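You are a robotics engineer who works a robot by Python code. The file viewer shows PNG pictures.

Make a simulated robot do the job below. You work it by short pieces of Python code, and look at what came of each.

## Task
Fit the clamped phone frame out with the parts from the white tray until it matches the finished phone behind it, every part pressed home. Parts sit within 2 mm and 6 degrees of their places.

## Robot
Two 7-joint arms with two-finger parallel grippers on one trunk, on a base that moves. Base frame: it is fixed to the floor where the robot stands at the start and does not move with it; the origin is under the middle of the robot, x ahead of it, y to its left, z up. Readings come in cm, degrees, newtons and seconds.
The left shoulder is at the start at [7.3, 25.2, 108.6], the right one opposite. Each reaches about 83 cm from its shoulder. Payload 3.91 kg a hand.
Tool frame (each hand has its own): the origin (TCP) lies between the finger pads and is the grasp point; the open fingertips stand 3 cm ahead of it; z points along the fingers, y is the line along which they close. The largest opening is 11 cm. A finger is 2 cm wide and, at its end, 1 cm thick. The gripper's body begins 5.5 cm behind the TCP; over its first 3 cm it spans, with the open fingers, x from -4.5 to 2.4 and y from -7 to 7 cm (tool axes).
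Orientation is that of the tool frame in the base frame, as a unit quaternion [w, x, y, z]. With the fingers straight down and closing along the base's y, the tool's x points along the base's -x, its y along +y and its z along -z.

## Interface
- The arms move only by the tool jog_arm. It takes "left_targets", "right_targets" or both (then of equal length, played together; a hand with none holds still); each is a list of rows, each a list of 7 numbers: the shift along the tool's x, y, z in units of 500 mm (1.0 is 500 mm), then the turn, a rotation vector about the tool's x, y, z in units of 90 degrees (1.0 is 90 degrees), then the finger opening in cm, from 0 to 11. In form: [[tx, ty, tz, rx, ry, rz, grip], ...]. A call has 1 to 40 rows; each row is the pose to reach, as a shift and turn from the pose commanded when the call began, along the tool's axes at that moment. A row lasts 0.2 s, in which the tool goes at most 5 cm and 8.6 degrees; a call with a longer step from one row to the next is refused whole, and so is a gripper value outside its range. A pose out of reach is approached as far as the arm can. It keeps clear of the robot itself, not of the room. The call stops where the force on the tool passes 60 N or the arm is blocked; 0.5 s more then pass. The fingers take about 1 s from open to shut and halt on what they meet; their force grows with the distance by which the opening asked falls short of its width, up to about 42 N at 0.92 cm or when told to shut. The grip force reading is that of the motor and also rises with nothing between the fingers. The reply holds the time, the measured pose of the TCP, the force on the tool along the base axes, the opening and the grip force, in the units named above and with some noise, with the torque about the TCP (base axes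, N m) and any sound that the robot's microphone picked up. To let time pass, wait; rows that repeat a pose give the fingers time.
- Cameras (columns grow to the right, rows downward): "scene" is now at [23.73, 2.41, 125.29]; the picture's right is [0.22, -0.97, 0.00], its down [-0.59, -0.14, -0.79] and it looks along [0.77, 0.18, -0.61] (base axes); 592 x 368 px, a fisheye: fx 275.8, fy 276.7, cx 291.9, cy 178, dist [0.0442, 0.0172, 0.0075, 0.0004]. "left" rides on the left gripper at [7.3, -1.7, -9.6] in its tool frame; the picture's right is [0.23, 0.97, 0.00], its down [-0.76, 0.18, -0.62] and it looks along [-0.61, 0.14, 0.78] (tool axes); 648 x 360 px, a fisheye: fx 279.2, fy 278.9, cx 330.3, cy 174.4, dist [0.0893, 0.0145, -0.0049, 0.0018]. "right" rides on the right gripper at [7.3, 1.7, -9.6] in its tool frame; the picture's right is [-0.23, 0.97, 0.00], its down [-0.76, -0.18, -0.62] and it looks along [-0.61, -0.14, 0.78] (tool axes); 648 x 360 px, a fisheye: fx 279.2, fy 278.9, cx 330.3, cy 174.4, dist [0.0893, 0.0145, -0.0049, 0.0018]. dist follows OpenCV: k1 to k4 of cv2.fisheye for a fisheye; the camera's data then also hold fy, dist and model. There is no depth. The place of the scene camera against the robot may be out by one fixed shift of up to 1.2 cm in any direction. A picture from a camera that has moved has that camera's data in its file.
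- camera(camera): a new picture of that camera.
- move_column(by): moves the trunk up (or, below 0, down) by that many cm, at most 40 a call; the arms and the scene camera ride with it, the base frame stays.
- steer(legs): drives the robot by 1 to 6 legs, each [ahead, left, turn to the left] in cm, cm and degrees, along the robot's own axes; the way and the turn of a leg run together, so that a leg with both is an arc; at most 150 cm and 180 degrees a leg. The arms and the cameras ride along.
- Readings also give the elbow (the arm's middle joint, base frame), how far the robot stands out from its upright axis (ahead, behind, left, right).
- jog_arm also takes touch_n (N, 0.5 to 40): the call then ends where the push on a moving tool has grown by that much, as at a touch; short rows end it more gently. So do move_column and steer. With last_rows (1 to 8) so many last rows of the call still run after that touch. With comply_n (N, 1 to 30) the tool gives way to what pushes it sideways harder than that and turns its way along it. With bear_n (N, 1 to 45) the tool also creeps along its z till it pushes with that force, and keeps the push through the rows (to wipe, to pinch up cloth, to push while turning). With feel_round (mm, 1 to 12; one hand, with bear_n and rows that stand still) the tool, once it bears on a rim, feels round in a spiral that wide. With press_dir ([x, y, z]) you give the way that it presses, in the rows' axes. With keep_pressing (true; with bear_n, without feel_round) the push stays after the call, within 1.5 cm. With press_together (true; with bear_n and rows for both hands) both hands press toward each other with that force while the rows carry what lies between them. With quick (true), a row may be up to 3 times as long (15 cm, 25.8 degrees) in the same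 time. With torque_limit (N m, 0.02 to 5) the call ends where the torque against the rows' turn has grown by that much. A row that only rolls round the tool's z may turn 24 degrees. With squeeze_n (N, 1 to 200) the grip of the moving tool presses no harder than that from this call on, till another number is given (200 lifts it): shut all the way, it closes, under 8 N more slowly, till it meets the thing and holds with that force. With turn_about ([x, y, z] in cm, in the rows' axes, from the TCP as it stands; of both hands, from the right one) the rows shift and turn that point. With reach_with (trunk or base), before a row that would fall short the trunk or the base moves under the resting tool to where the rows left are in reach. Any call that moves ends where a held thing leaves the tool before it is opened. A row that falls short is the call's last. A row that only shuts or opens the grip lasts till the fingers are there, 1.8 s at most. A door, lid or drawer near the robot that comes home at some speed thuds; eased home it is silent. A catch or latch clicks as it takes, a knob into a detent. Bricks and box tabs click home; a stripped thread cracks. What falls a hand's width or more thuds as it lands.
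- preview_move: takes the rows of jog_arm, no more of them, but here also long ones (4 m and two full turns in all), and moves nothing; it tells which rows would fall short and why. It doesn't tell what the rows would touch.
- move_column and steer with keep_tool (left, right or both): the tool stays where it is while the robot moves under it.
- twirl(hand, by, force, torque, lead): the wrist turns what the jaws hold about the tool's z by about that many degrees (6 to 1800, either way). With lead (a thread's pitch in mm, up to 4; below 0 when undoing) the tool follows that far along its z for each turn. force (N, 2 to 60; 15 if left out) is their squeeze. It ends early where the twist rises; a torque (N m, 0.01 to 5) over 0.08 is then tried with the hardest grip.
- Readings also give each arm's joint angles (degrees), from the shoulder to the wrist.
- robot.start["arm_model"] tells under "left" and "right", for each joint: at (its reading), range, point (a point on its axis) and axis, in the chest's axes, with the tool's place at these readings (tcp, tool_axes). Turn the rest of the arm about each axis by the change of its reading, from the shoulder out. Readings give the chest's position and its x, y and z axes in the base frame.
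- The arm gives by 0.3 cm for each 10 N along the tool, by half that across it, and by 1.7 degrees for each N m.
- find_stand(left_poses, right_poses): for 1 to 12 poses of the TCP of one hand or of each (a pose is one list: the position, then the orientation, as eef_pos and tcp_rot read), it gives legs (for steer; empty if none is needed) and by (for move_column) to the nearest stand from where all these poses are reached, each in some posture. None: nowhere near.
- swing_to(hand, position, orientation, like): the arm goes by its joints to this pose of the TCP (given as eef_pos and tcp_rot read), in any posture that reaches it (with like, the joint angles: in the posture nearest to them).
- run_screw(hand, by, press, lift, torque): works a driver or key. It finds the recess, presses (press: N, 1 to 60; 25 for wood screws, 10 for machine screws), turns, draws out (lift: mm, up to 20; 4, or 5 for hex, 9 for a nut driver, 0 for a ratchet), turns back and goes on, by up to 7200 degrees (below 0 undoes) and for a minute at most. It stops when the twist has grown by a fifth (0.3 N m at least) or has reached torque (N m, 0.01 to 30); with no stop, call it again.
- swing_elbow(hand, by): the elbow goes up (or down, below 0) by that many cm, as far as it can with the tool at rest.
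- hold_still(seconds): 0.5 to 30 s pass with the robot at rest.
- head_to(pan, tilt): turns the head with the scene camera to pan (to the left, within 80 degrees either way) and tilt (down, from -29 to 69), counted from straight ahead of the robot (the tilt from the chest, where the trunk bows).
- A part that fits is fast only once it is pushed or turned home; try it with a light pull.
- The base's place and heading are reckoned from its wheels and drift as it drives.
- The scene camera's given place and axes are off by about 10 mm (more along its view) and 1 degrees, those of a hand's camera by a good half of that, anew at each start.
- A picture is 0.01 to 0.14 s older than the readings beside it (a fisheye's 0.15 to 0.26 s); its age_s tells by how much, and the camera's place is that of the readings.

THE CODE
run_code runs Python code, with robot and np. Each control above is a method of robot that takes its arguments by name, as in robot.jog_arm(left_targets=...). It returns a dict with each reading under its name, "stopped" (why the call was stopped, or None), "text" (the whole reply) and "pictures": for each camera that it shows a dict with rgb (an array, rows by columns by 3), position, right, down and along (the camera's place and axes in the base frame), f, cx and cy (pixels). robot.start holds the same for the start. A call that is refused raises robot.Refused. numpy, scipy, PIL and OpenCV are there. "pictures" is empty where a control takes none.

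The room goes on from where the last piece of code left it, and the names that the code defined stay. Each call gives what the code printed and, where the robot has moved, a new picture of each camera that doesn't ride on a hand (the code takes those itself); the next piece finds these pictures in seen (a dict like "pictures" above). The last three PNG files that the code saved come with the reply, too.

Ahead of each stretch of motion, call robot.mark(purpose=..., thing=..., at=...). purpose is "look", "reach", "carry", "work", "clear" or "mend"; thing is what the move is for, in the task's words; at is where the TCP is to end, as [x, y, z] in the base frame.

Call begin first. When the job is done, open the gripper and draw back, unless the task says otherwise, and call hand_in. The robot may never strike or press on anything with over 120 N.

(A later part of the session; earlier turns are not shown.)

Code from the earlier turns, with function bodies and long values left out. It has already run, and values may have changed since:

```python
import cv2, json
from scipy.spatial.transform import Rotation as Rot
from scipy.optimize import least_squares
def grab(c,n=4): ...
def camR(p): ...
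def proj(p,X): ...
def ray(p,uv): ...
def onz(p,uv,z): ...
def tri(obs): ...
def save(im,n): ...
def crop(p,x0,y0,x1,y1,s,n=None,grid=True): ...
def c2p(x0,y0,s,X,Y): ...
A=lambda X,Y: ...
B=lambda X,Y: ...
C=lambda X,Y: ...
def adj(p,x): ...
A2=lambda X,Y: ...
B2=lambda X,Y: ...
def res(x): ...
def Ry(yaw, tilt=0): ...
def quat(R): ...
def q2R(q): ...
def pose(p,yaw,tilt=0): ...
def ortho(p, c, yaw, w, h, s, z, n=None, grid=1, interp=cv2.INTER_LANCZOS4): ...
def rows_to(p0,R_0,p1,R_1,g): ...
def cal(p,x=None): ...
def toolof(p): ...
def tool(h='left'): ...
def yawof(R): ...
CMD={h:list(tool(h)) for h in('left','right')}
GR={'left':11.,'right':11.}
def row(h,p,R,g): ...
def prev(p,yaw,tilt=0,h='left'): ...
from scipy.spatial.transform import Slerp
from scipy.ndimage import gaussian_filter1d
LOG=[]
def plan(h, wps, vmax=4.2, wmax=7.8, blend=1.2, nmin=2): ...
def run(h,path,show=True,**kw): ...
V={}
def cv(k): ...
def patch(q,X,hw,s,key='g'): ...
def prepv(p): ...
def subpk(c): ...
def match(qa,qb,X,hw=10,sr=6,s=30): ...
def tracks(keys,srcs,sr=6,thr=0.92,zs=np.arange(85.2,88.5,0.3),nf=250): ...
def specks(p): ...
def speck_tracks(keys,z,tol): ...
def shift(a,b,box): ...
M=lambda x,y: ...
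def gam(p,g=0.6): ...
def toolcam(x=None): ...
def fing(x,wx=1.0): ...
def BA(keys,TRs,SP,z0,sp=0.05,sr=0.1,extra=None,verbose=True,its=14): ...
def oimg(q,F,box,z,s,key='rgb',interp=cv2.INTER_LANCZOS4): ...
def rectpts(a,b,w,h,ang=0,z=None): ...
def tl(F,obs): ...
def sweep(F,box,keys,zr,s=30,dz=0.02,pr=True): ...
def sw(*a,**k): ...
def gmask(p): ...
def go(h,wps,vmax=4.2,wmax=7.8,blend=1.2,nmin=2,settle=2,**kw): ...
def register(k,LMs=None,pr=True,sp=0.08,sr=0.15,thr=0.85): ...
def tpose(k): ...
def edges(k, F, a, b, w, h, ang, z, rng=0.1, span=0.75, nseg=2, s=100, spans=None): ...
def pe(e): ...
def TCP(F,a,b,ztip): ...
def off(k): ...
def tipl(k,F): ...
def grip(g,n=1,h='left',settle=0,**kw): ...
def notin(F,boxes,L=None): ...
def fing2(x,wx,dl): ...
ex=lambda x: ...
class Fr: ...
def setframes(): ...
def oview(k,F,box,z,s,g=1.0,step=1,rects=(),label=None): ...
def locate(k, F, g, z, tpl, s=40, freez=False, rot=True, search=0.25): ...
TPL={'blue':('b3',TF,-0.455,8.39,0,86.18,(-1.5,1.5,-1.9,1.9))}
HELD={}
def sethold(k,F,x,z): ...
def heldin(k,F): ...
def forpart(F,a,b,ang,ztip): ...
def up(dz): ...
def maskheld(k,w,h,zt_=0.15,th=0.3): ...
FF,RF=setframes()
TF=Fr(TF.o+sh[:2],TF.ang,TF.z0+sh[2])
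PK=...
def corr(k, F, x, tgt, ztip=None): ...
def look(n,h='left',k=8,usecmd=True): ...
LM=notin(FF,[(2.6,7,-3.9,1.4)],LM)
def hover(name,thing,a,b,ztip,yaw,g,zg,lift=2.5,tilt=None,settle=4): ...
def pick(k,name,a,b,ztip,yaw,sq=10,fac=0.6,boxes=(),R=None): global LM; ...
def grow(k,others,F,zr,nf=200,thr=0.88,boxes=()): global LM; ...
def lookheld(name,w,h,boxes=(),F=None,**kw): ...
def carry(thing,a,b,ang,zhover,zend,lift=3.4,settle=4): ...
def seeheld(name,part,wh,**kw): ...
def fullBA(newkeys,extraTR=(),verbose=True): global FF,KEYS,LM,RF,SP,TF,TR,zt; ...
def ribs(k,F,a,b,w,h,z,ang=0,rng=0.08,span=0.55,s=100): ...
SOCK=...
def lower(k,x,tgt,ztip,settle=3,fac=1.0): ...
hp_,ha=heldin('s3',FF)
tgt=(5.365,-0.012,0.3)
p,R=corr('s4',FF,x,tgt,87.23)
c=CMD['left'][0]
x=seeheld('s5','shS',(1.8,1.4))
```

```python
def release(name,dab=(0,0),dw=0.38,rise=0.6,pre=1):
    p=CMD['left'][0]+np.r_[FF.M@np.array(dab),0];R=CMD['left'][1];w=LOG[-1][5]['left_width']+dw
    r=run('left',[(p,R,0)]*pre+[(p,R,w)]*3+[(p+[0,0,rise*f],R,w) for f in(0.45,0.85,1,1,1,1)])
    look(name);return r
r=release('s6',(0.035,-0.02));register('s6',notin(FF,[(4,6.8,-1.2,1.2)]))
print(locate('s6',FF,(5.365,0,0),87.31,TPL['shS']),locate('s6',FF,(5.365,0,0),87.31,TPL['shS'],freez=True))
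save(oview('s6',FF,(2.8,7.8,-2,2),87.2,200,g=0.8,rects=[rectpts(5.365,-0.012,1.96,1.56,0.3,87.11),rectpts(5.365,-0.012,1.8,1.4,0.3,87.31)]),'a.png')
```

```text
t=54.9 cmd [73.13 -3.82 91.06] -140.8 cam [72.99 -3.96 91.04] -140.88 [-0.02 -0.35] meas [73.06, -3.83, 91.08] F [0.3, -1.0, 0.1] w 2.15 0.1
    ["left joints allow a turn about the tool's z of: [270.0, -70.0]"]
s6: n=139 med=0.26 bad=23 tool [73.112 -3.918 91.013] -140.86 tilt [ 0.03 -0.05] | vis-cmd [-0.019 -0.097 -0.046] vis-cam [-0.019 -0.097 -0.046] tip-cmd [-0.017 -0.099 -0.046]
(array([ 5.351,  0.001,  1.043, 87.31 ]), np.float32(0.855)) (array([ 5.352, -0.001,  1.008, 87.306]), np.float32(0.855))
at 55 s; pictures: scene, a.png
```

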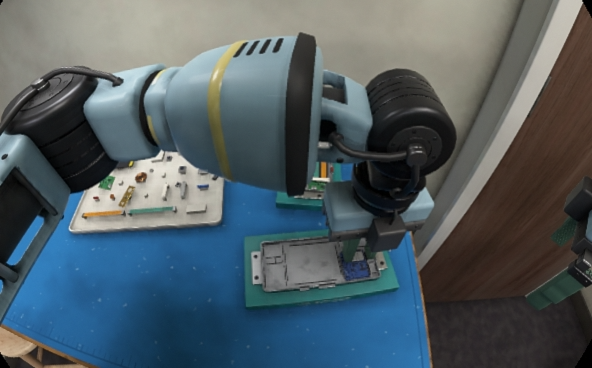

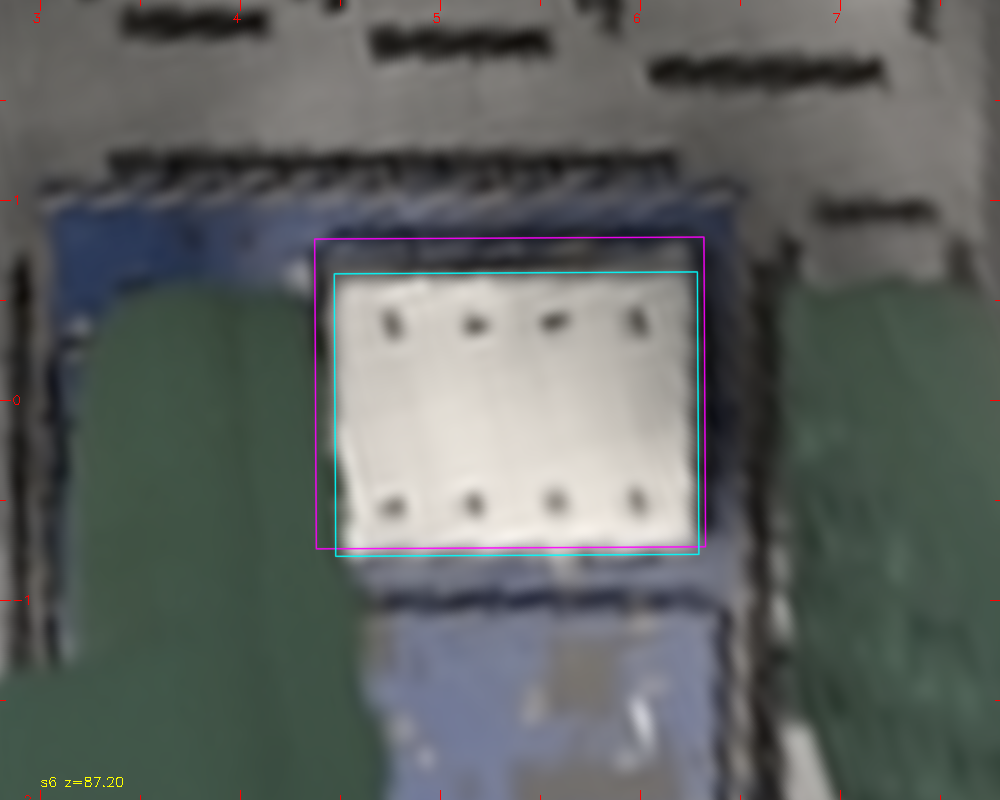

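```python
def press(k,thing,a,b,ztop,N=11,g=0.3,yaw=None,nclose=2,hold=3,zsafe=None):
    d,dy=off(k);R=CMD['left'][1] if yaw is None else Ry(yaw)
    robot.mark(purpose='work',thing=thing,at=TCP(FF,a,b,ztop).round(1).tolist())
    z0=FF.l(CMD['left'][0]+d)[2]-3;z1=max(min(z0,ztop+0.45),zsafe or 0)
    path=plan('left',[(TCP(FF,a,b,z1)-d,R,None)],vmax=1.5,nmin=nclose)
    path=[(p,R_,g) for p,R_,_ in path]
    ze=ztop-0.031*N
    zs=list(np.linspace(z1,ze,max(3,int(np.ceil((z1-ze)/0.2))+1))[1:])+[ze]*hold
    r=run('left',path+[(TCP(FF,a,b,z)-d,R,g) for z in zs]);print('mean force',r.get('left_mean force'),'tip z meas',round(r['left_eef_pos'][2]-3-FF.z0,2));return r
r=press('s6','small shield',5.36,0,87.31)
```

```text
t=57.9 cmd [73.16 -3.7  90.21] -140.8 cam [73.04 -3.74 90.46] -140.91 [ 0.08 -0.24] meas [73.11, -3.67, 90.54] F [0.2, 1.0, 7.2] w 0.26 0.2
    ["left joints allow a turn about the tool's z of: [270.0, -70.0]", 'heard: snap']
mean force [-0.23, 0.43, 6.86] tip z meas 87.34
at 58 s; pictures: scene
```

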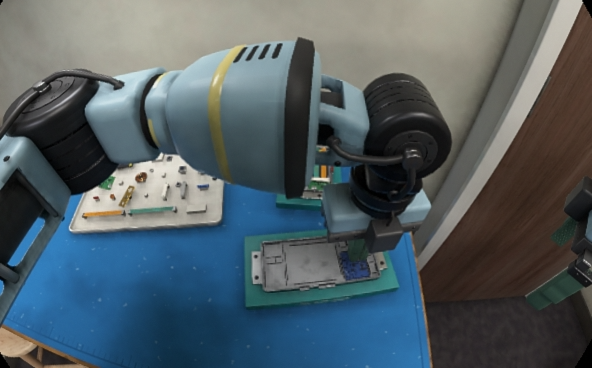

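```python
TPL['shB']=('ref2',RF,5.3,-2.15,0,87.31,(-1.0,1.0,-0.9,0.9))
print(sw(TF,(9.7,11.4,1.6,3.5),['s1','tr1','tr2s'],(86,86.6),dz=0.01))
for k in('tr1','s1'): x,c=locate(k,TF,(10.55,2.5,0),86.27,TPL['shB']);print(x,c)
r=hover('B1','big shield',x[0],x[1],87.1,220,3.0,86.1)
print(locate('B1',TF,x[:3],86.27,TPL['shB']),sw(TF,(9.7,11.4,1.6,3.5),['B1','tr1','s1'],(86,86.6),dz=0.01))
crop(V['B1'],0,0,648,360,2.2,'a.png',grid=False)
```

```text
{'s1/tr1': (86.01, 0.21), 's1/tr2s': (86.0, 0.22), 'tr1/tr2s': (86.29, 0.96)}
[10.564  2.384 -0.289 86.27 ] 0.865
[10.568  2.36  -0.164 86.27 ] 0.958
t=61.0 cmd [74.76 28.05 90.26] -140.0 cam [74.57 27.95 90.14] -140.12 [0.11 0.16] meas [74.72, 28.07, 90.14] F [0.8, 0.1, 0.6] w 3.0 0.0
    ["left joints allow a turn about the tool's z of: [230.0, -110.0]"]
[121.7, 35.1, -90.2, 82.2, -89.5, 90.3, 60.9]
B1: n=65 med=0.18 bad=11 tool [74.787 28.017 90.126] -140.19 tilt [-0.01  0.25] | vis-cmd [ 0.023 -0.034 -0.135] vis-cam [ 0.023 -0.034 -0.135] tip-cmd [ 0.022 -0.021 -0.135]
(array([10.598,  2.364, 86.965]), np.float64(179.81))
(array([10.576,  2.363, -0.19 , 86.27 ]), np.float32(0.911)) {'B1/tr1': (86.0, 0.2), 'B1/s1': (86.27, 0.96), 'tr1/s1': (86.01, 0.21)}
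at 61 s; pictures: scene, a.png
```

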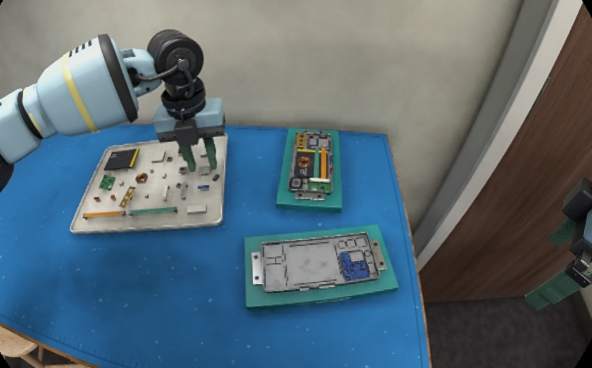

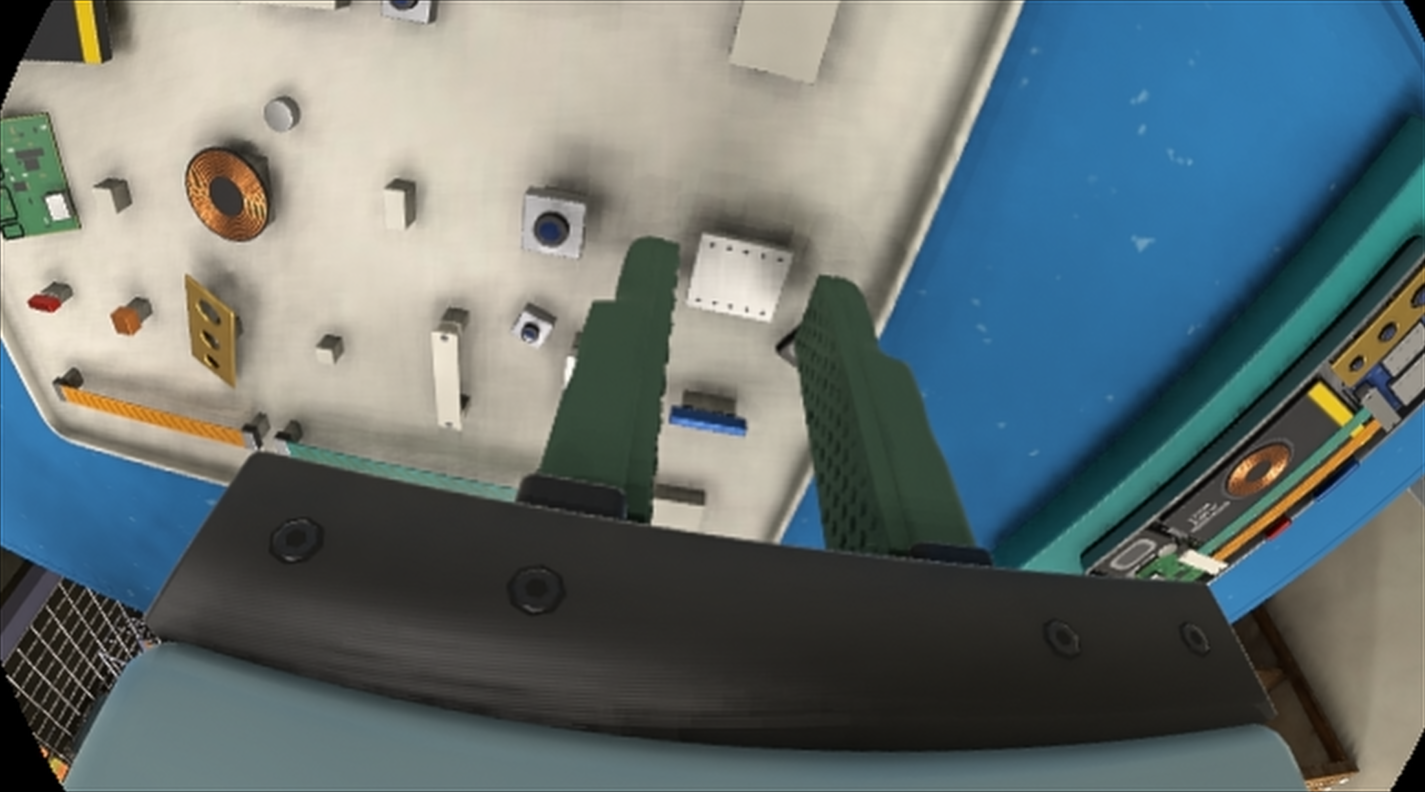

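```python
grow('B1',['s1','tr1','tr2s','b1'],TF,(85.1,87),boxes=[(9,12.2,0.8,3.9),(1.2,4.5,2.7,8.5)])
r=pick('B1','B2',10.572,2.365,86.11,219.8,boxes=[(9,12.2,0.8,3.9)])
x,c=locate('B2',TF,(10.572,2.365,-0.2),86.28,TPL['shB']);print(x,c);sethold('B2',TF,x,86.28)
assert 2.7<HELD['p'][2]<2.92 and 2.0<r['left_width']<2.3
tgt=(5.274,-2.165,0.3)
r=carry('big shield',*tgt,87.7,87.2)
LM=notin(FF,[(4,6.8,-1.2,1.2)],LM)
x=seeheld('B3','shB',(2.2,2.0))
r=lower('B3',x,tgt,87.33)
x=seeheld('B4','shB',(2.2,2.0))
save(oview('B4',FF,(2.5,8,-4.2,1.2),87.2,170,g=0.8,rects=[rectpts(5.274,-2.165,2.34,2.16,0.3,87.11),rectpts(x[0],x[1],2.2,2.0,x[2],x[3])]),'a.png')
```

```text
grown 23
t=63.3 cmd [74.76 28.06 89.35] -140.1 cam [74.6  28.03 89.19] -140.12 [0.04 0.18] meas [74.75, 27.99, 89.18] F [0.1, -0.2, -0.1] w 2.15 10.3
    ["left joints allow a turn about the tool's z of: [230.0, -110.0]"]
B2: n=60 med=0.20 bad=6 tool [74.799 28.031 89.23 ] -140.16 tilt [-0.02  0.26] | vis-cmd [ 0.042 -0.032 -0.122] vis-cam [ 0.042 -0.032 -0.122] tip-cmd [ 0.041 -0.019 -0.122]
(array([10.594,  2.382, 86.069]), np.float64(179.84))
[10.604  2.36  -0.012 86.28 ] 0.796
in hand [-0.022  0.009  2.789] 90.15
t=66.4 cmd [71.42 -5.07 90.9 ] -141.0 cam [71.34 -5.17 90.94] -141.03 [-0.11  0.18] meas [71.47, -4.92, 90.85] F [0.7, 0.4, 1.0] w 2.15 10.1
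    ["left joints allow a turn about the tool's z of: [270.0, -80.0]"]
[123.2, 3.0, -90.2, 96.1, -87.6, 89.9, 105.9]
B3: n=137 med=0.27 bad=19 tool [71.563 -5.051 90.903] -141.01 tilt [-0.03  0.27] | vis-cmd [0.147 0.022 0.003] vis-cam [0.147 0.022 0.003] tip-cmd [0.146 0.037 0.003]
tips (array([ 5.328, -2.007, 87.703]), np.float64(-179.81)) expected [ 5.338 -2.029 87.914] 0.33 seen [ 5.337 -2.028  0.366 87.914] 0.766
t=67.8 cmd [71.27 -5.11 90.53] -141.1 cam [71.19 -5.23 90.39] -141.06 [-0.05  0.26] meas [71.14, -5.12, 90.72] F [-0.7, -0.1, 0.0] w 2.15 10.5
    ["left joints allow a turn about the tool's z of: [270.0, -60.0]"]
B4: n=127 med=0.28 bad=20 tool [71.371 -5.147 90.525] -140.99 tilt [-0.09  0.28] | vis-cmd [ 0.102 -0.037 -0.002] vis-cam [ 0.102 -0.037 -0.002] tip-cmd [ 0.097 -0.022 -0.002]
tips (array([ 5.28 , -2.219, 87.325]), np.float64(-179.8)) expected [ 5.29  -2.241 87.536] 0.35 seen [ 5.29  -2.24   0.409 87.536] 0.764
at 68 s; pictures: scene, a.png
```

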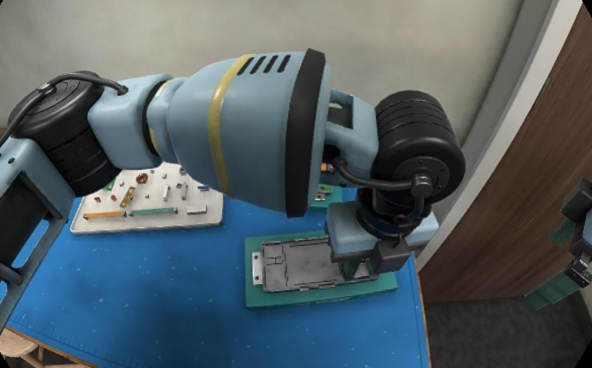

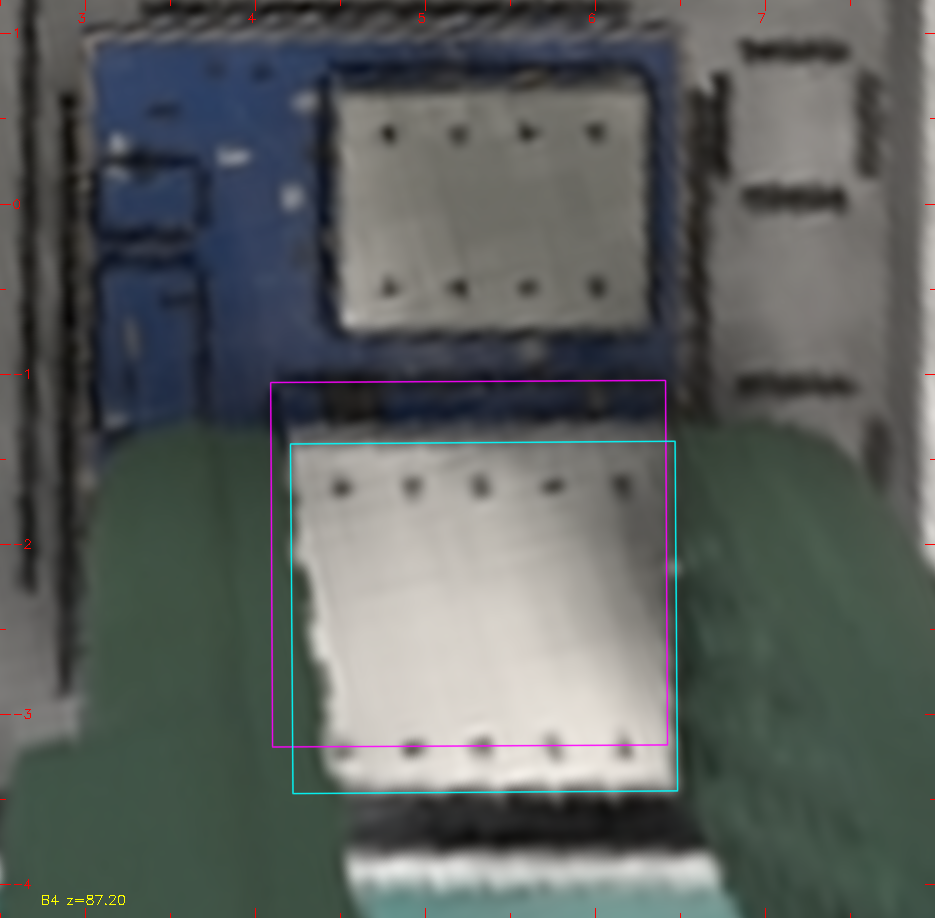

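```python
p,R=corr('B4',FF,x,tgt,87.30)
r=run('left',[(p,R,0)]*4)
x=seeheld('B5','shB',(2.2,2.0))
for i in range(2):
    r=robot.hold_still(seconds=0.5);print(r['t'],r['chest position'],r['left_joint angles'])
    x=seeheld(f'B{6+i}','shB',(2.2,2.0))
```

```text
t=68.6 cmd [71.32 -5.05 90.5 ] -141.2 cam [71.39 -5.05 90.43] -141.13 [-0.07  0.21] meas [71.21, -4.87, 90.59] F [0.2, 0.1, -0.3] w 2.15 10.4
    ["left joints allow a turn about the tool's z of: [270.0, -80.0]"]
B5: n=138 med=0.25 bad=24 tool [71.42  -4.995 90.516] -141.01 tilt [-0.05  0.33] | vis-cmd [0.102 0.056 0.014] vis-cam [0.102 0.056 0.014] tip-cmd [0.099 0.074 0.014]
tips (array([ 5.191, -2.082, 87.316]), np.float64(-179.82)) expected [ 5.201 -2.104 87.527] 0.33 seen [ 5.201 -2.103  0.354 87.527] 0.765
69.1 [35.76, -14.82, 109.63] [122.9, 3.2, -90.5, 96.5, -87.9, 89.6, 106.2]
B6: n=140 med=0.27 bad=25 tool [71.419 -5.004 90.516] -141.01 tilt [-0.06  0.33] | vis-cmd [0.101 0.047 0.014] vis-cam [0.101 0.047 0.014] tip-cmd [0.098 0.064 0.014]
tips (array([ 5.197, -2.089, 87.317]), np.float64(-179.82)) expected [ 5.207 -2.111 87.527] 0.33 seen [ 5.207 -2.11   0.376 87.527] 0.764
69.6 [35.76, -14.82, 109.63] [122.9, 3.2, -90.5, 96.5, -87.9, 89.6, 106.2]
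B7: n=139 med=0.25 bad=24 tool [71.415 -5.009 90.517] -141.02 tilt [-0.05  0.33] | vis-cmd [0.098 0.042 0.015] vis-cam [0.098 0.042 0.015] tip-cmd [0.095 0.059 0.015]
tips (array([ 5.199, -2.094, 87.317]), np.float64(-179.83)) expected [ 5.209 -2.117 87.528] 0.32 seen [ 5.209 -2.115  0.358 87.528] 0.764
at 70 s; pictures: scene
```

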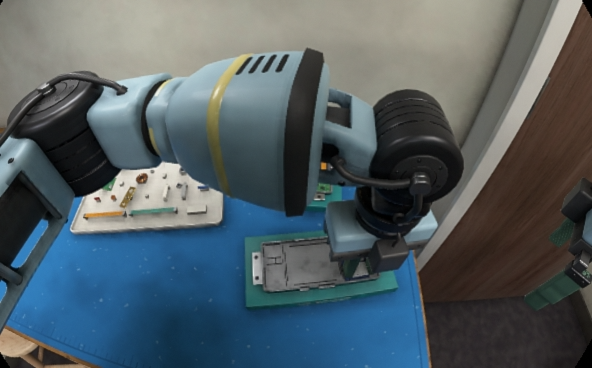

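```python
def creep(p,R,n=6,settle=2,g=None):
    c,cR=CMD['left'];sl=Slerp([0,1],Rot.from_matrix(np.array([cR,R])));g=GR['left'] if g is None else g
    fs=[np.sin(np.pi/2*i/n) for i in range(1,n+1)]
    return run('left',[(c+(p-c)*f,sl(min(f,1)).as_matrix(),g) for f in fs]+[(p,R,g)]*settle)
p,R=corr('B7',FF,x,tgt,87.28);print(p-CMD['left'][0])
r=creep(p,R);print(r['left_joint angles'],r['chest position'])
x=seeheld('B8','shB',(2.2,2.0))
```

```text
[ 0.00177444 -0.08199971 -0.03684028]
t=71.3 cmd [71.32 -5.13 90.47] -141.3 cam [71.26 -5.21 90.55] -141.09 [-0.14  0.24] meas [71.22, -5.08, 90.55] F [0.0, 0.2, -0.1] w 2.15 10.1
    ["left joints allow a turn about the tool's z of: [270.0, -80.0]"]
[122.9, 3.0, -90.5, 96.5, -87.9, 89.6, 106.3] [35.76, -14.82, 109.63]
B8: n=136 med=0.25 bad=22 tool [71.393 -5.146 90.523] -141.0 tilt [-0.08  0.29] | vis-cmd [ 0.073 -0.013  0.058] vis-cam [ 0.073 -0.013  0.058] tip-cmd [0.069 0.002 0.058]
tips (array([ 5.293, -2.201, 87.323]), np.float64(-179.81)) expected [ 5.303 -2.223 87.534] 0.34 seen [ 5.302 -2.221  0.384 87.534] 0.762
at 71 s; pictures: scene
```

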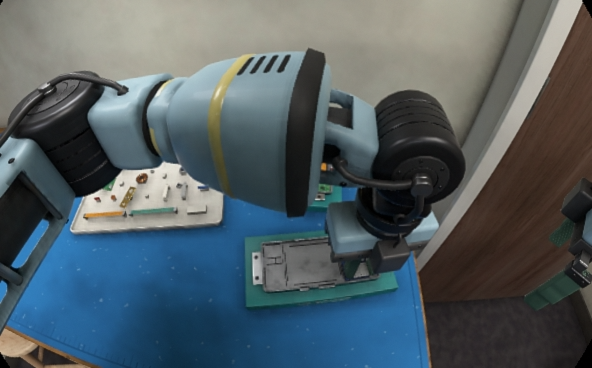

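```python
for h,c,cR,tp,tR,r_ in LOG[7:]:
    print(r_['t'],c.round(3),round(yawof(cR),2),r_['left_joint angles'],r_['chest position'],r_['chest axes'][0][2],r_['left_elbow'])
```

```text
25.0 [72.48  40.518 90.6  ] 40.0 [120.5, 41.3, -87.8, 68.7, -91.1, 92.0, -139.0] [35.72, -14.87, 109.72] -0.5104 [41.75, 38.06, 108.81]
26.3 [72.438 40.556 89.026] 40.2 [119.0, 41.5, -88.0, 68.7, -91.6, 90.3, -138.9] [35.72, -14.87, 109.72] -0.5104 [41.57, 38.0, 108.03]
26.8 [72.438 40.556 89.026] 40.2 [119.0, 41.5, -87.9, 68.7, -91.6, 90.3, -138.9] [35.72, -14.87, 109.72] -0.5104 [41.57, 38.0, 108.03]
28.7 [72.438 40.556 88.976] 40.2 [118.9, 41.6, -87.9, 68.7, -91.6, 90.2, -138.9] [35.71, -14.87, 109.72] -0.5102 [41.6, 38.15, 108.01]
32.4 [72.06  -4.023 91.086] 38.84 [121.7, 4.2, -88.2, 95.6, -88.9, 91.7, -76.0] [35.73, -14.94, 109.68] -0.5117 [56.51, 22.77, 109.17]
34.0 [71.981 -3.967 90.317] 38.9 [121.0, 4.4, -88.8, 95.9, -89.6, 91.2, -75.8] [35.73, -14.94, 109.68] -0.5116 [56.45, 22.6, 108.6]
36.5 [72.004 -4.    91.04 ] 38.98 [122.2, 4.4, -88.9, 95.9, -88.5, 91.0, -75.4] [35.73, -14.94, 109.71] -0.5113 [56.23, 22.81, 109.54]
39.0 [71.845 -4.173 90.016] 38.98 [121.6, 4.2, -89.4, 96.1, -89.2, 90.6, -75.1] [35.7, -14.89, 109.66] -0.5108 [56.32, 22.77, 109.25]
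44.3 [71.234 35.148 90.164] -178.0 [121.5, 43.8, -90.1, 81.9, -89.4, 90.5, 13.8] [35.73, -14.93, 109.58] -0.5118 [40.21, 38.94, 108.7]
46.9 [71.298 35.137 88.617] 179.23 [120.1, 43.6, -90.4, 81.7, -90.3, 89.0, 11.2] [35.73, -14.93, 109.58] -0.5118 [40.35, 38.31, 108.01]
50.4 [73.194 -3.828 90.855] -140.84 [123.9, 3.5, -90.3, 92.9, -86.9, 89.4, 102.4] [35.87, -14.82, 109.38] -0.5146 [56.74, 22.58, 109.97]
51.7 [73.125 -3.721 90.545] -140.52 [123.6, 3.8, -90.6, 93.3, -87.2, 89.2, 102.9] [35.87, -14.82, 109.38] -0.5146 [56.58, 22.49, 109.6]
52.8 [73.125 -3.782 90.459] -140.82 [123.5, 3.8, -90.6, 93.3, -87.3, 89.1, 102.4] [35.87, -14.82, 109.38] -0.5146 [56.58, 22.49, 109.6]
54.9 [73.131 -3.821 91.059] -140.82 [124.0, 3.6, -90.2, 93.2, -86.8, 89.6, 102.6] [35.87, -14.82, 109.38] -0.5146 [56.62, 22.16, 110.32]
57.9 [73.162 -3.705 90.215] -140.82 [123.5, 3.8, -90.5, 93.2, -87.4, 89.2, 102.3] [35.83, -14.83, 109.38] -0.5143 [56.49, 22.35, 109.68]
61.0 [74.764 28.051 90.261] -140.0 [121.7, 35.1, -90.2, 82.2, -89.5, 90.3, 60.9] [35.72, -14.98, 109.47] -0.5123 [44.98, 36.22, 108.86]
63.3 [74.757 28.063 89.352] -140.09 [120.9, 35.1, -90.4, 82.1, -90.1, 89.6, 60.8] [35.72, -14.98, 109.47] -0.5123 [45.04, 36.3, 108.45]
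66.4 [71.416 -5.073 90.9  ] -141.04 [123.2, 3.0, -90.2, 96.1, -87.6, 89.9, 105.9] [35.76, -14.82, 109.63] -0.5113 [56.9, 21.98, 109.98]
67.8 [71.269 -5.11  90.527] -141.11 [122.9, 3.0, -90.5, 96.5, -87.9, 89.6, 106.4] [35.75, -14.82, 109.63] -0.5113 [56.64, 22.18, 109.86]
68.6 [71.318 -5.051 90.502] -141.22 [122.9, 3.2, -90.5, 96.5, -87.9, 89.6, 106.2] [35.76, -14.82, 109.63] -0.5113 [56.59, 22.2, 109.96]
71.3 [71.32  -5.133 90.465] -141.27 [122.9, 3.0, -90.5, 96.5, -87.9, 89.6, 106.3] [35.76, -14.82, 109.63] -0.5113 [56.75, 21.93, 109.82]
at 71 s; pictures: none, as the robot has not moved
```

```python
def wtrim(dab,dz=0,dyaw=0):
    c,cR=CMD['left'];d=np.r_[FF.M@np.array(dab),0];zax=cR[:,2];w=np.cross(zax,d)/22.0
    Rw=Rot.from_rotvec(w).as_matrix();W=c-19*zax
    return W+Rw@(c-W)+[0,0,dz],Rot.from_euler('z',dyaw,degrees=True).as_matrix()@Rw@cR
p,R=wtrim((tgt[0]-x[0],tgt[1]-x[1]))
r=creep(p,R,n=2,settle=3);print(r['left_joint angles'],r['chest position'])
x=seeheld('B9','shB',(2.2,2.0))
```

```text
t=72.4 cmd [71.34 -5.08 90.47] -141.3 cam [71.42 -5.07 90.46] -141.05 [-0.05  0.15] meas [71.43, -4.98, 90.7] F [0.0, -0.1, 0.0] w 2.15 10.5
    ["left joints allow a turn about the tool's z of: [270.0, -80.0]"]
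[122.8, 3.0, -90.5, 96.3, -87.9, 89.6, 106.1] [35.76, -14.82, 109.63]
B9: n=138 med=0.28 bad=25 tool [71.476 -5.086 90.518] -141.01 tilt [-0.05  0.32] | vis-cmd [ 0.134 -0.003  0.053] vis-cam [ 0.134 -0.003  0.053] tip-cmd [0.128 0.007 0.053]
tips (array([ 5.298, -2.095, 87.319]), np.float64(-179.81)) expected [ 5.308 -2.118 87.529] 0.33 seen [ 5.308 -2.117  0.36  87.529] 0.763
at 72 s; pictures: scene
```

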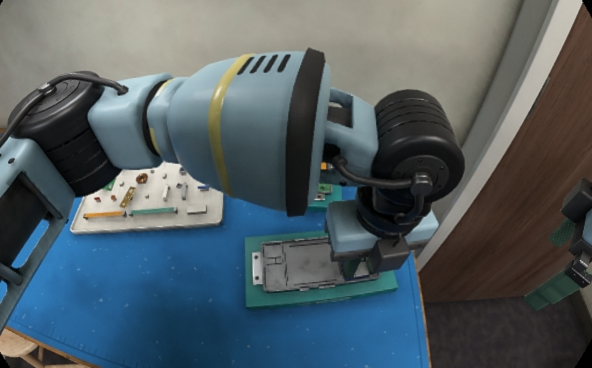

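```python
r=release('B10',pre=0,rise=0.5);register('B10',notin(FF,[(3.8,6.8,-3.6,-0.8)]))
print(locate('B10',FF,tgt,87.31,TPL['shB']),locate('B10',FF,tgt,87.31,TPL['shB'],freez=True))
save(np.hstack([oview('B10',FF,(3.3,7.3,-3.9,1.2),87.31,190,g=0.8,rects=[rectpts(5.274,-2.165,2.34,2.16,0.3,87.11),rectpts(5.274,-2.165,2.2,2.0,0.3,87.31)]),oview('B10',FF,(3.3,7.3,-3.9,1.2),87.31,190,g=0.6)]),'a.png')
```

```text
t=74.4 cmd [71.34 -5.08 90.97] -141.3 cam [71.34 -5.28 90.91] -141.07 [-0.2   0.26] meas [71.45, -5.06, 90.89] F [0.3, 0.4, 0.3] w 2.53 0.0
    ["left joints allow a turn about the tool's z of: [270.0, -80.0]"]
B10: n=134 med=0.24 bad=18 tool [71.433 -5.114 90.894] -140.99 tilt [-0.04  0.31] | vis-cmd [ 0.091 -0.031 -0.071] vis-cam [ 0.091 -0.031 -0.071] tip-cmd [ 0.086 -0.022 -0.071]
(array([ 5.31 , -2.302,  0.557, 87.31 ]), np.float32(0.816)) (array([ 5.264, -2.15 ,  0.516, 87.585]), np.float32(0.862))
at 74 s; pictures: scene, a.png
```

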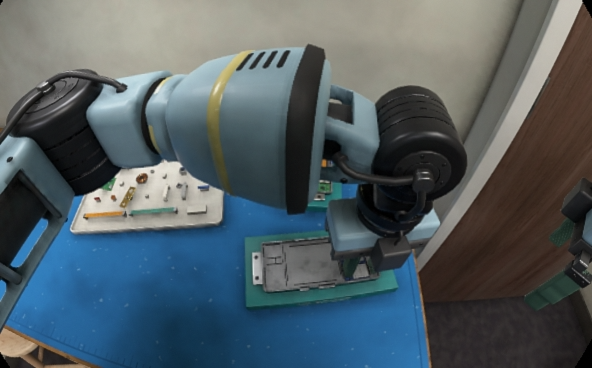

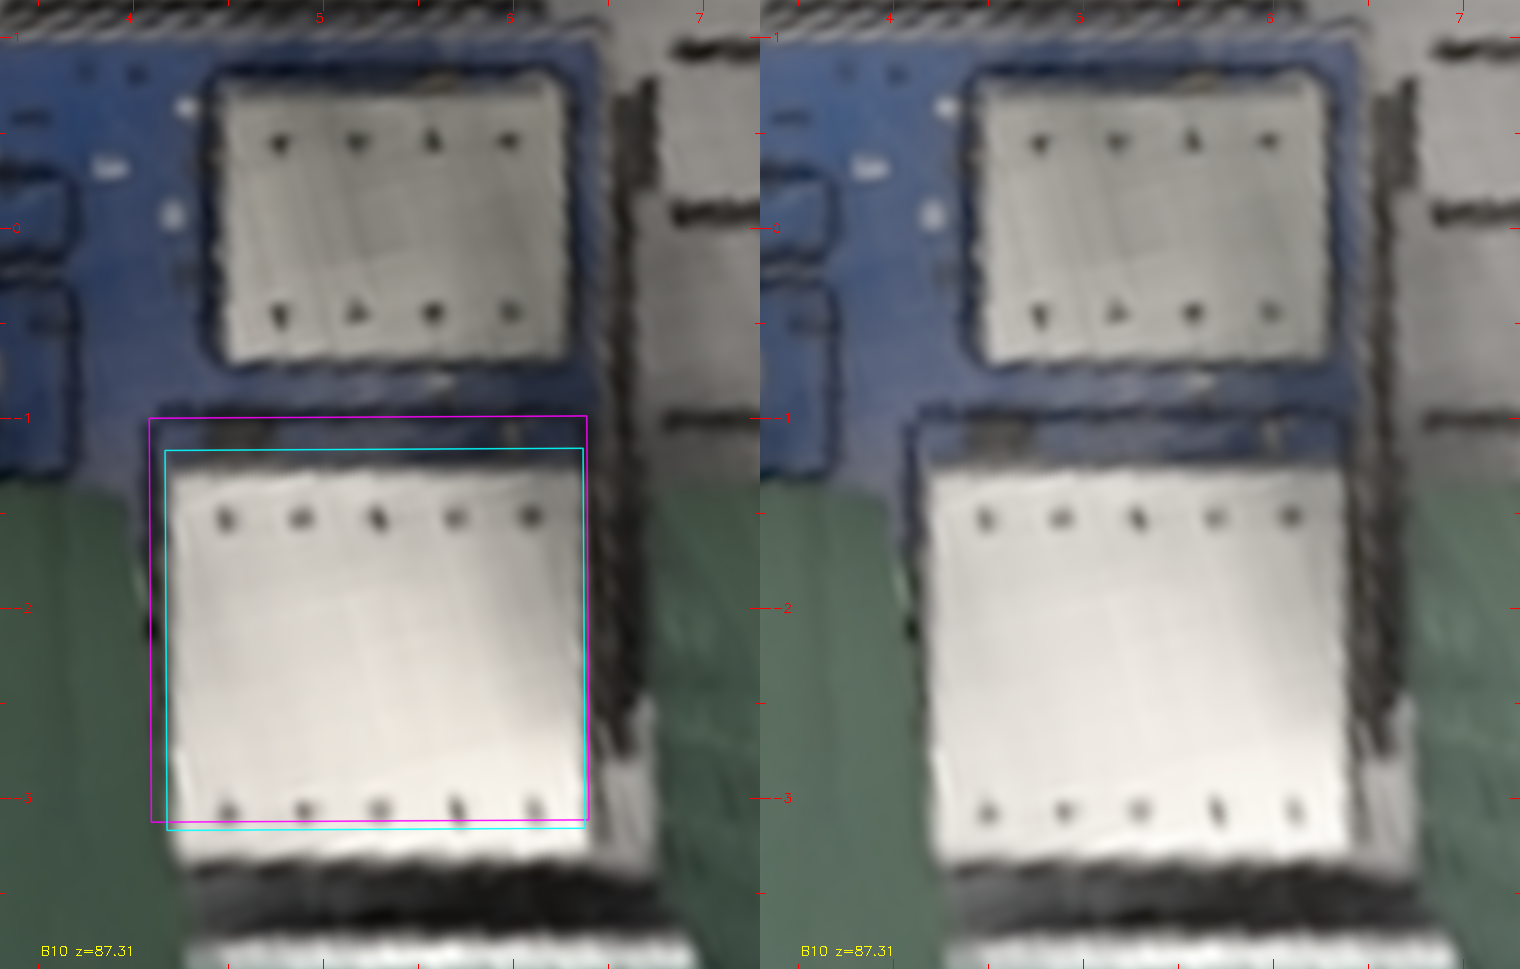

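```python
def dots(k,F,pts,z,rad=0.13,s=100,dark=True):
    q=cv(k);out=[]
    for a,b in pts:
        for it in range(2):
            im=oimg(q,F,(a-rad,a+rad,b-rad,b+rad),z,s,interp=cv2.INTER_CUBIC).mean(2);n=im.shape[0];yy,xx=np.mgrid[:n,:n]
            rim=(np.hypot(xx-n/2+.5,yy-n/2+.5)>n*0.42);A_=np.c_[xx[rim],yy[rim],np.ones(rim.sum())];co=np.linalg.lstsq(A_,im[rim],rcond=None)[0]
            d=(co[0]*xx+co[1]*yy+co[2]-im)*(1 if dark else -1);w=np.maximum(d-0.3*d.max(),0)
            a=a-rad+((w*xx).sum()/w.sum()+.5)/s;b=b+rad-((w*yy).sum()/w.sum()+.5)/s
        out.append(proj(q,F.w(a,b,z)))
    return np.array(out)
def pnp(k,F,model,uv,x0):
    q=cv(k)
    def P_(x): return F.w(*(Rot.from_rotvec(np.radians(x[3:6])).apply(model)+x[:3]).T)
    o_=least_squares(lambda x:(proj(q,P_(x))-uv).ravel(),np.array(x0,float));C=np.linalg.inv(o_.jac.T@o_.jac)*max(o_.fun.std(),0.1)**2
    return o_.x.round(3),np.sqrt(np.diag(C)).round(3),o_.fun.std().round(2)
Dm=np.array([[a,b,0] for b in(0.75,-0.75) for a in(-0.8,-0.4,0,0.4,0.8)])
print('ref',pnp('ref2',RF,Dm,dots('ref2',RF,Dm[:,:2]+[5.3,-2.15],87.31),[5.3,-2.15,87.31,0,0,0]))
print('B1',pnp('B1',TF,Dm,dots('B1',TF,Dm[:,:2]+[10.576,2.363],86.28),[10.57,2.36,86.28,0,0,0]))
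print('B9',pnp('B9',FF,Dm,dots('B9',FF,Dm[:,:2]+[5.308,-2.117],87.53),[5.3,-2.15,87.5,0,0,0]))
print('B10',pnp('B10',FF,Dm,dots('B10',FF,Dm[:,:2]+[5.31,-2.3],87.31),[5.3,-2.15,87.31,0,0,0]))
Ds=np.array([[a,b,0] for b in(0.45,-0.45) for a in(-0.6,-0.2,0.2,0.6)])
print('small',pnp('B10',FF,Ds,dots('B10',FF,Ds[:,:2]+[5.37,0],87.31),[5.37,0,87.31,0,0,0]))
```

```text
ref (array([ 5.305, -2.125, 87.241,  0.774, -0.387, -0.125]), array([0.008, 0.016, 0.042, 0.549, 0.566, 0.141]), np.float64(0.04))
B1 (array([10.555,  2.404, 86.35 ,  0.438, -0.169, -0.222]), array([0.006, 0.019, 0.036, 0.386, 0.406, 0.127]), np.float64(0.08))
B9 (array([ 5.297, -2.106, 87.556,  0.149,  0.205,  0.347]), array([0.006, 0.019, 0.034, 0.37 , 0.391, 0.13 ]), np.float64(0.11))
B10 (array([ 5.285, -2.25 , 87.4  , -2.497,  0.428,  0.159]), array([0.006, 0.019, 0.034, 0.403, 0.42 , 0.131]), np.float64(0.05))
small (array([ 5.36 ,  0.042, 87.424,  0.829,  1.234,  0.319]), array([0.008, 0.017, 0.045, 0.717, 0.72 , 0.204]), np.float64(0.05))
at 74 s; pictures: none, as the robot has not moved
```

```python
bx=(-1.7,-0.45,0.0,2.05)
for k in('b7','B4','B9','B10'): print(k,locate(k,FF,(4.75,-1.22,0),87.07,TPL['blue'][:6]+(bx,)))
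for k in('s6','B3','B4','B9','B10'): print(k,locate(k,FF,(5.36,0,0),87.31,TPL['shS']))
print(sw(FF,(4.6,6.1,-0.6,0.6),['B10','B3','s6'],(87,87.7),dz=0.01))
```

```text
b7 (array([ 4.746, -1.252,  0.46 , 87.07 ]), np.float32(0.933))
B4 (array([ 4.766, -1.247,  1.013, 87.07 ]), np.float32(0.855))
B9 (array([ 4.763, -1.248,  0.94 , 87.07 ]), np.float32(0.853))
B10 (array([ 4.76 , -1.256,  0.736, 87.07 ]), np.float32(0.856))
s6 (array([ 5.351,  0.001,  1.021, 87.31 ]), np.float32(0.855))
B3 (array([ 5.375,  0.011,  0.759, 87.31 ]), np.float32(0.816))
B4 (array([ 5.381,  0.017,  0.586, 87.31 ]), np.float32(0.84))
B9 (array([ 5.377,  0.014,  0.632, 87.31 ]), np.float32(0.83))
B10 (array([ 5.373,  0.014,  0.665, 87.31 ]), np.float32(0.823))
{'B10/B3': (87.7, 0.93), 'B10/s6': (87.62, 0.78), 'B3/s6': (87.62, 0.76)}
at 74 s; pictures: none, as the robot has not moved
```

```python
def slidepress(k,thing,a,b,zc,dab,ztop,N=11,g=0.3,light=0.1):
    d,dy=off(k);R=CMD['left'][1];robot.mark(purpose='work',thing=thing,at=TCP(FF,a+dab[0],b+dab[1],ztop).round(1).tolist())
    z0=FF.l(CMD['left'][0]+d)[2]-3
    W=[(a,b,z0),(a,b,z0),(a,b,zc+0.12),(a,b,zc-light*0.5),(a,b,zc-light)]+[(a+dab[0]*f,b+dab[1]*f,zc-light-0.04*f) for f in(0.33,0.66,1,1)]
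    ze=ztop-0.031*N;W+=[(a+dab[0],b+dab[1],z) for z in(0.5*(zc-light+ze),ze,ze,ze,ze)]
    r=run('left',[(TCP(FF,*w)-d,R,g) for w in W]);print('mean force',r.get('left_mean force'),'tip z meas',round(r['left_eef_pos'][2]-3-FF.z0,2));return r
r=slidepress('B10','big shield',5.28,-2.25,87.45,(0,0.2),87.31)
```

```text
t=77.3 cmd [71.41 -5.   90.24] -141.3 cam [71.3  -4.99 90.54] -141.48 [-0.04  0.23] meas [71.32, -5.0, 90.58] F [-0.3, 0.0, 6.7] w 0.43 0.0
    ["left joints allow a turn about the tool's z of: [270.0, -80.0]", 'heard: snap']
mean force [0.05, 0.42, 6.37] tip z meas 87.38
at 77 s; pictures: scene
```

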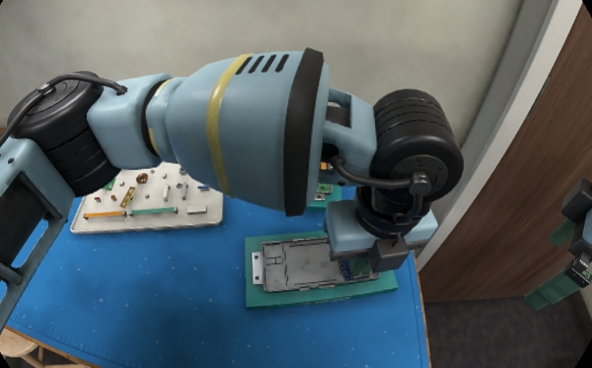

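```python
box=(-13.2,-8.2,-1,4.6)
save(np.vstack([np.hstack([oview(k,TF,box,85.9,100,g=0.8) for k in('b1','b3','tr2s')]),np.hstack([oview(k,TF,box,85.9,100,g=0.8) for k in('B1','tr1','L1')])]),'a.png')
save(np.hstack([oview(k,RF,(-8.3,-4.3,-4,1.2),87.07,130,g=0.8,rects=[(-6.3,-1.54,2.55,3.6,0)]) for k in('ref1','ref2','fr1')]),'b.png')
```

```text
at 77 s; pictures: a.png, b.png
```

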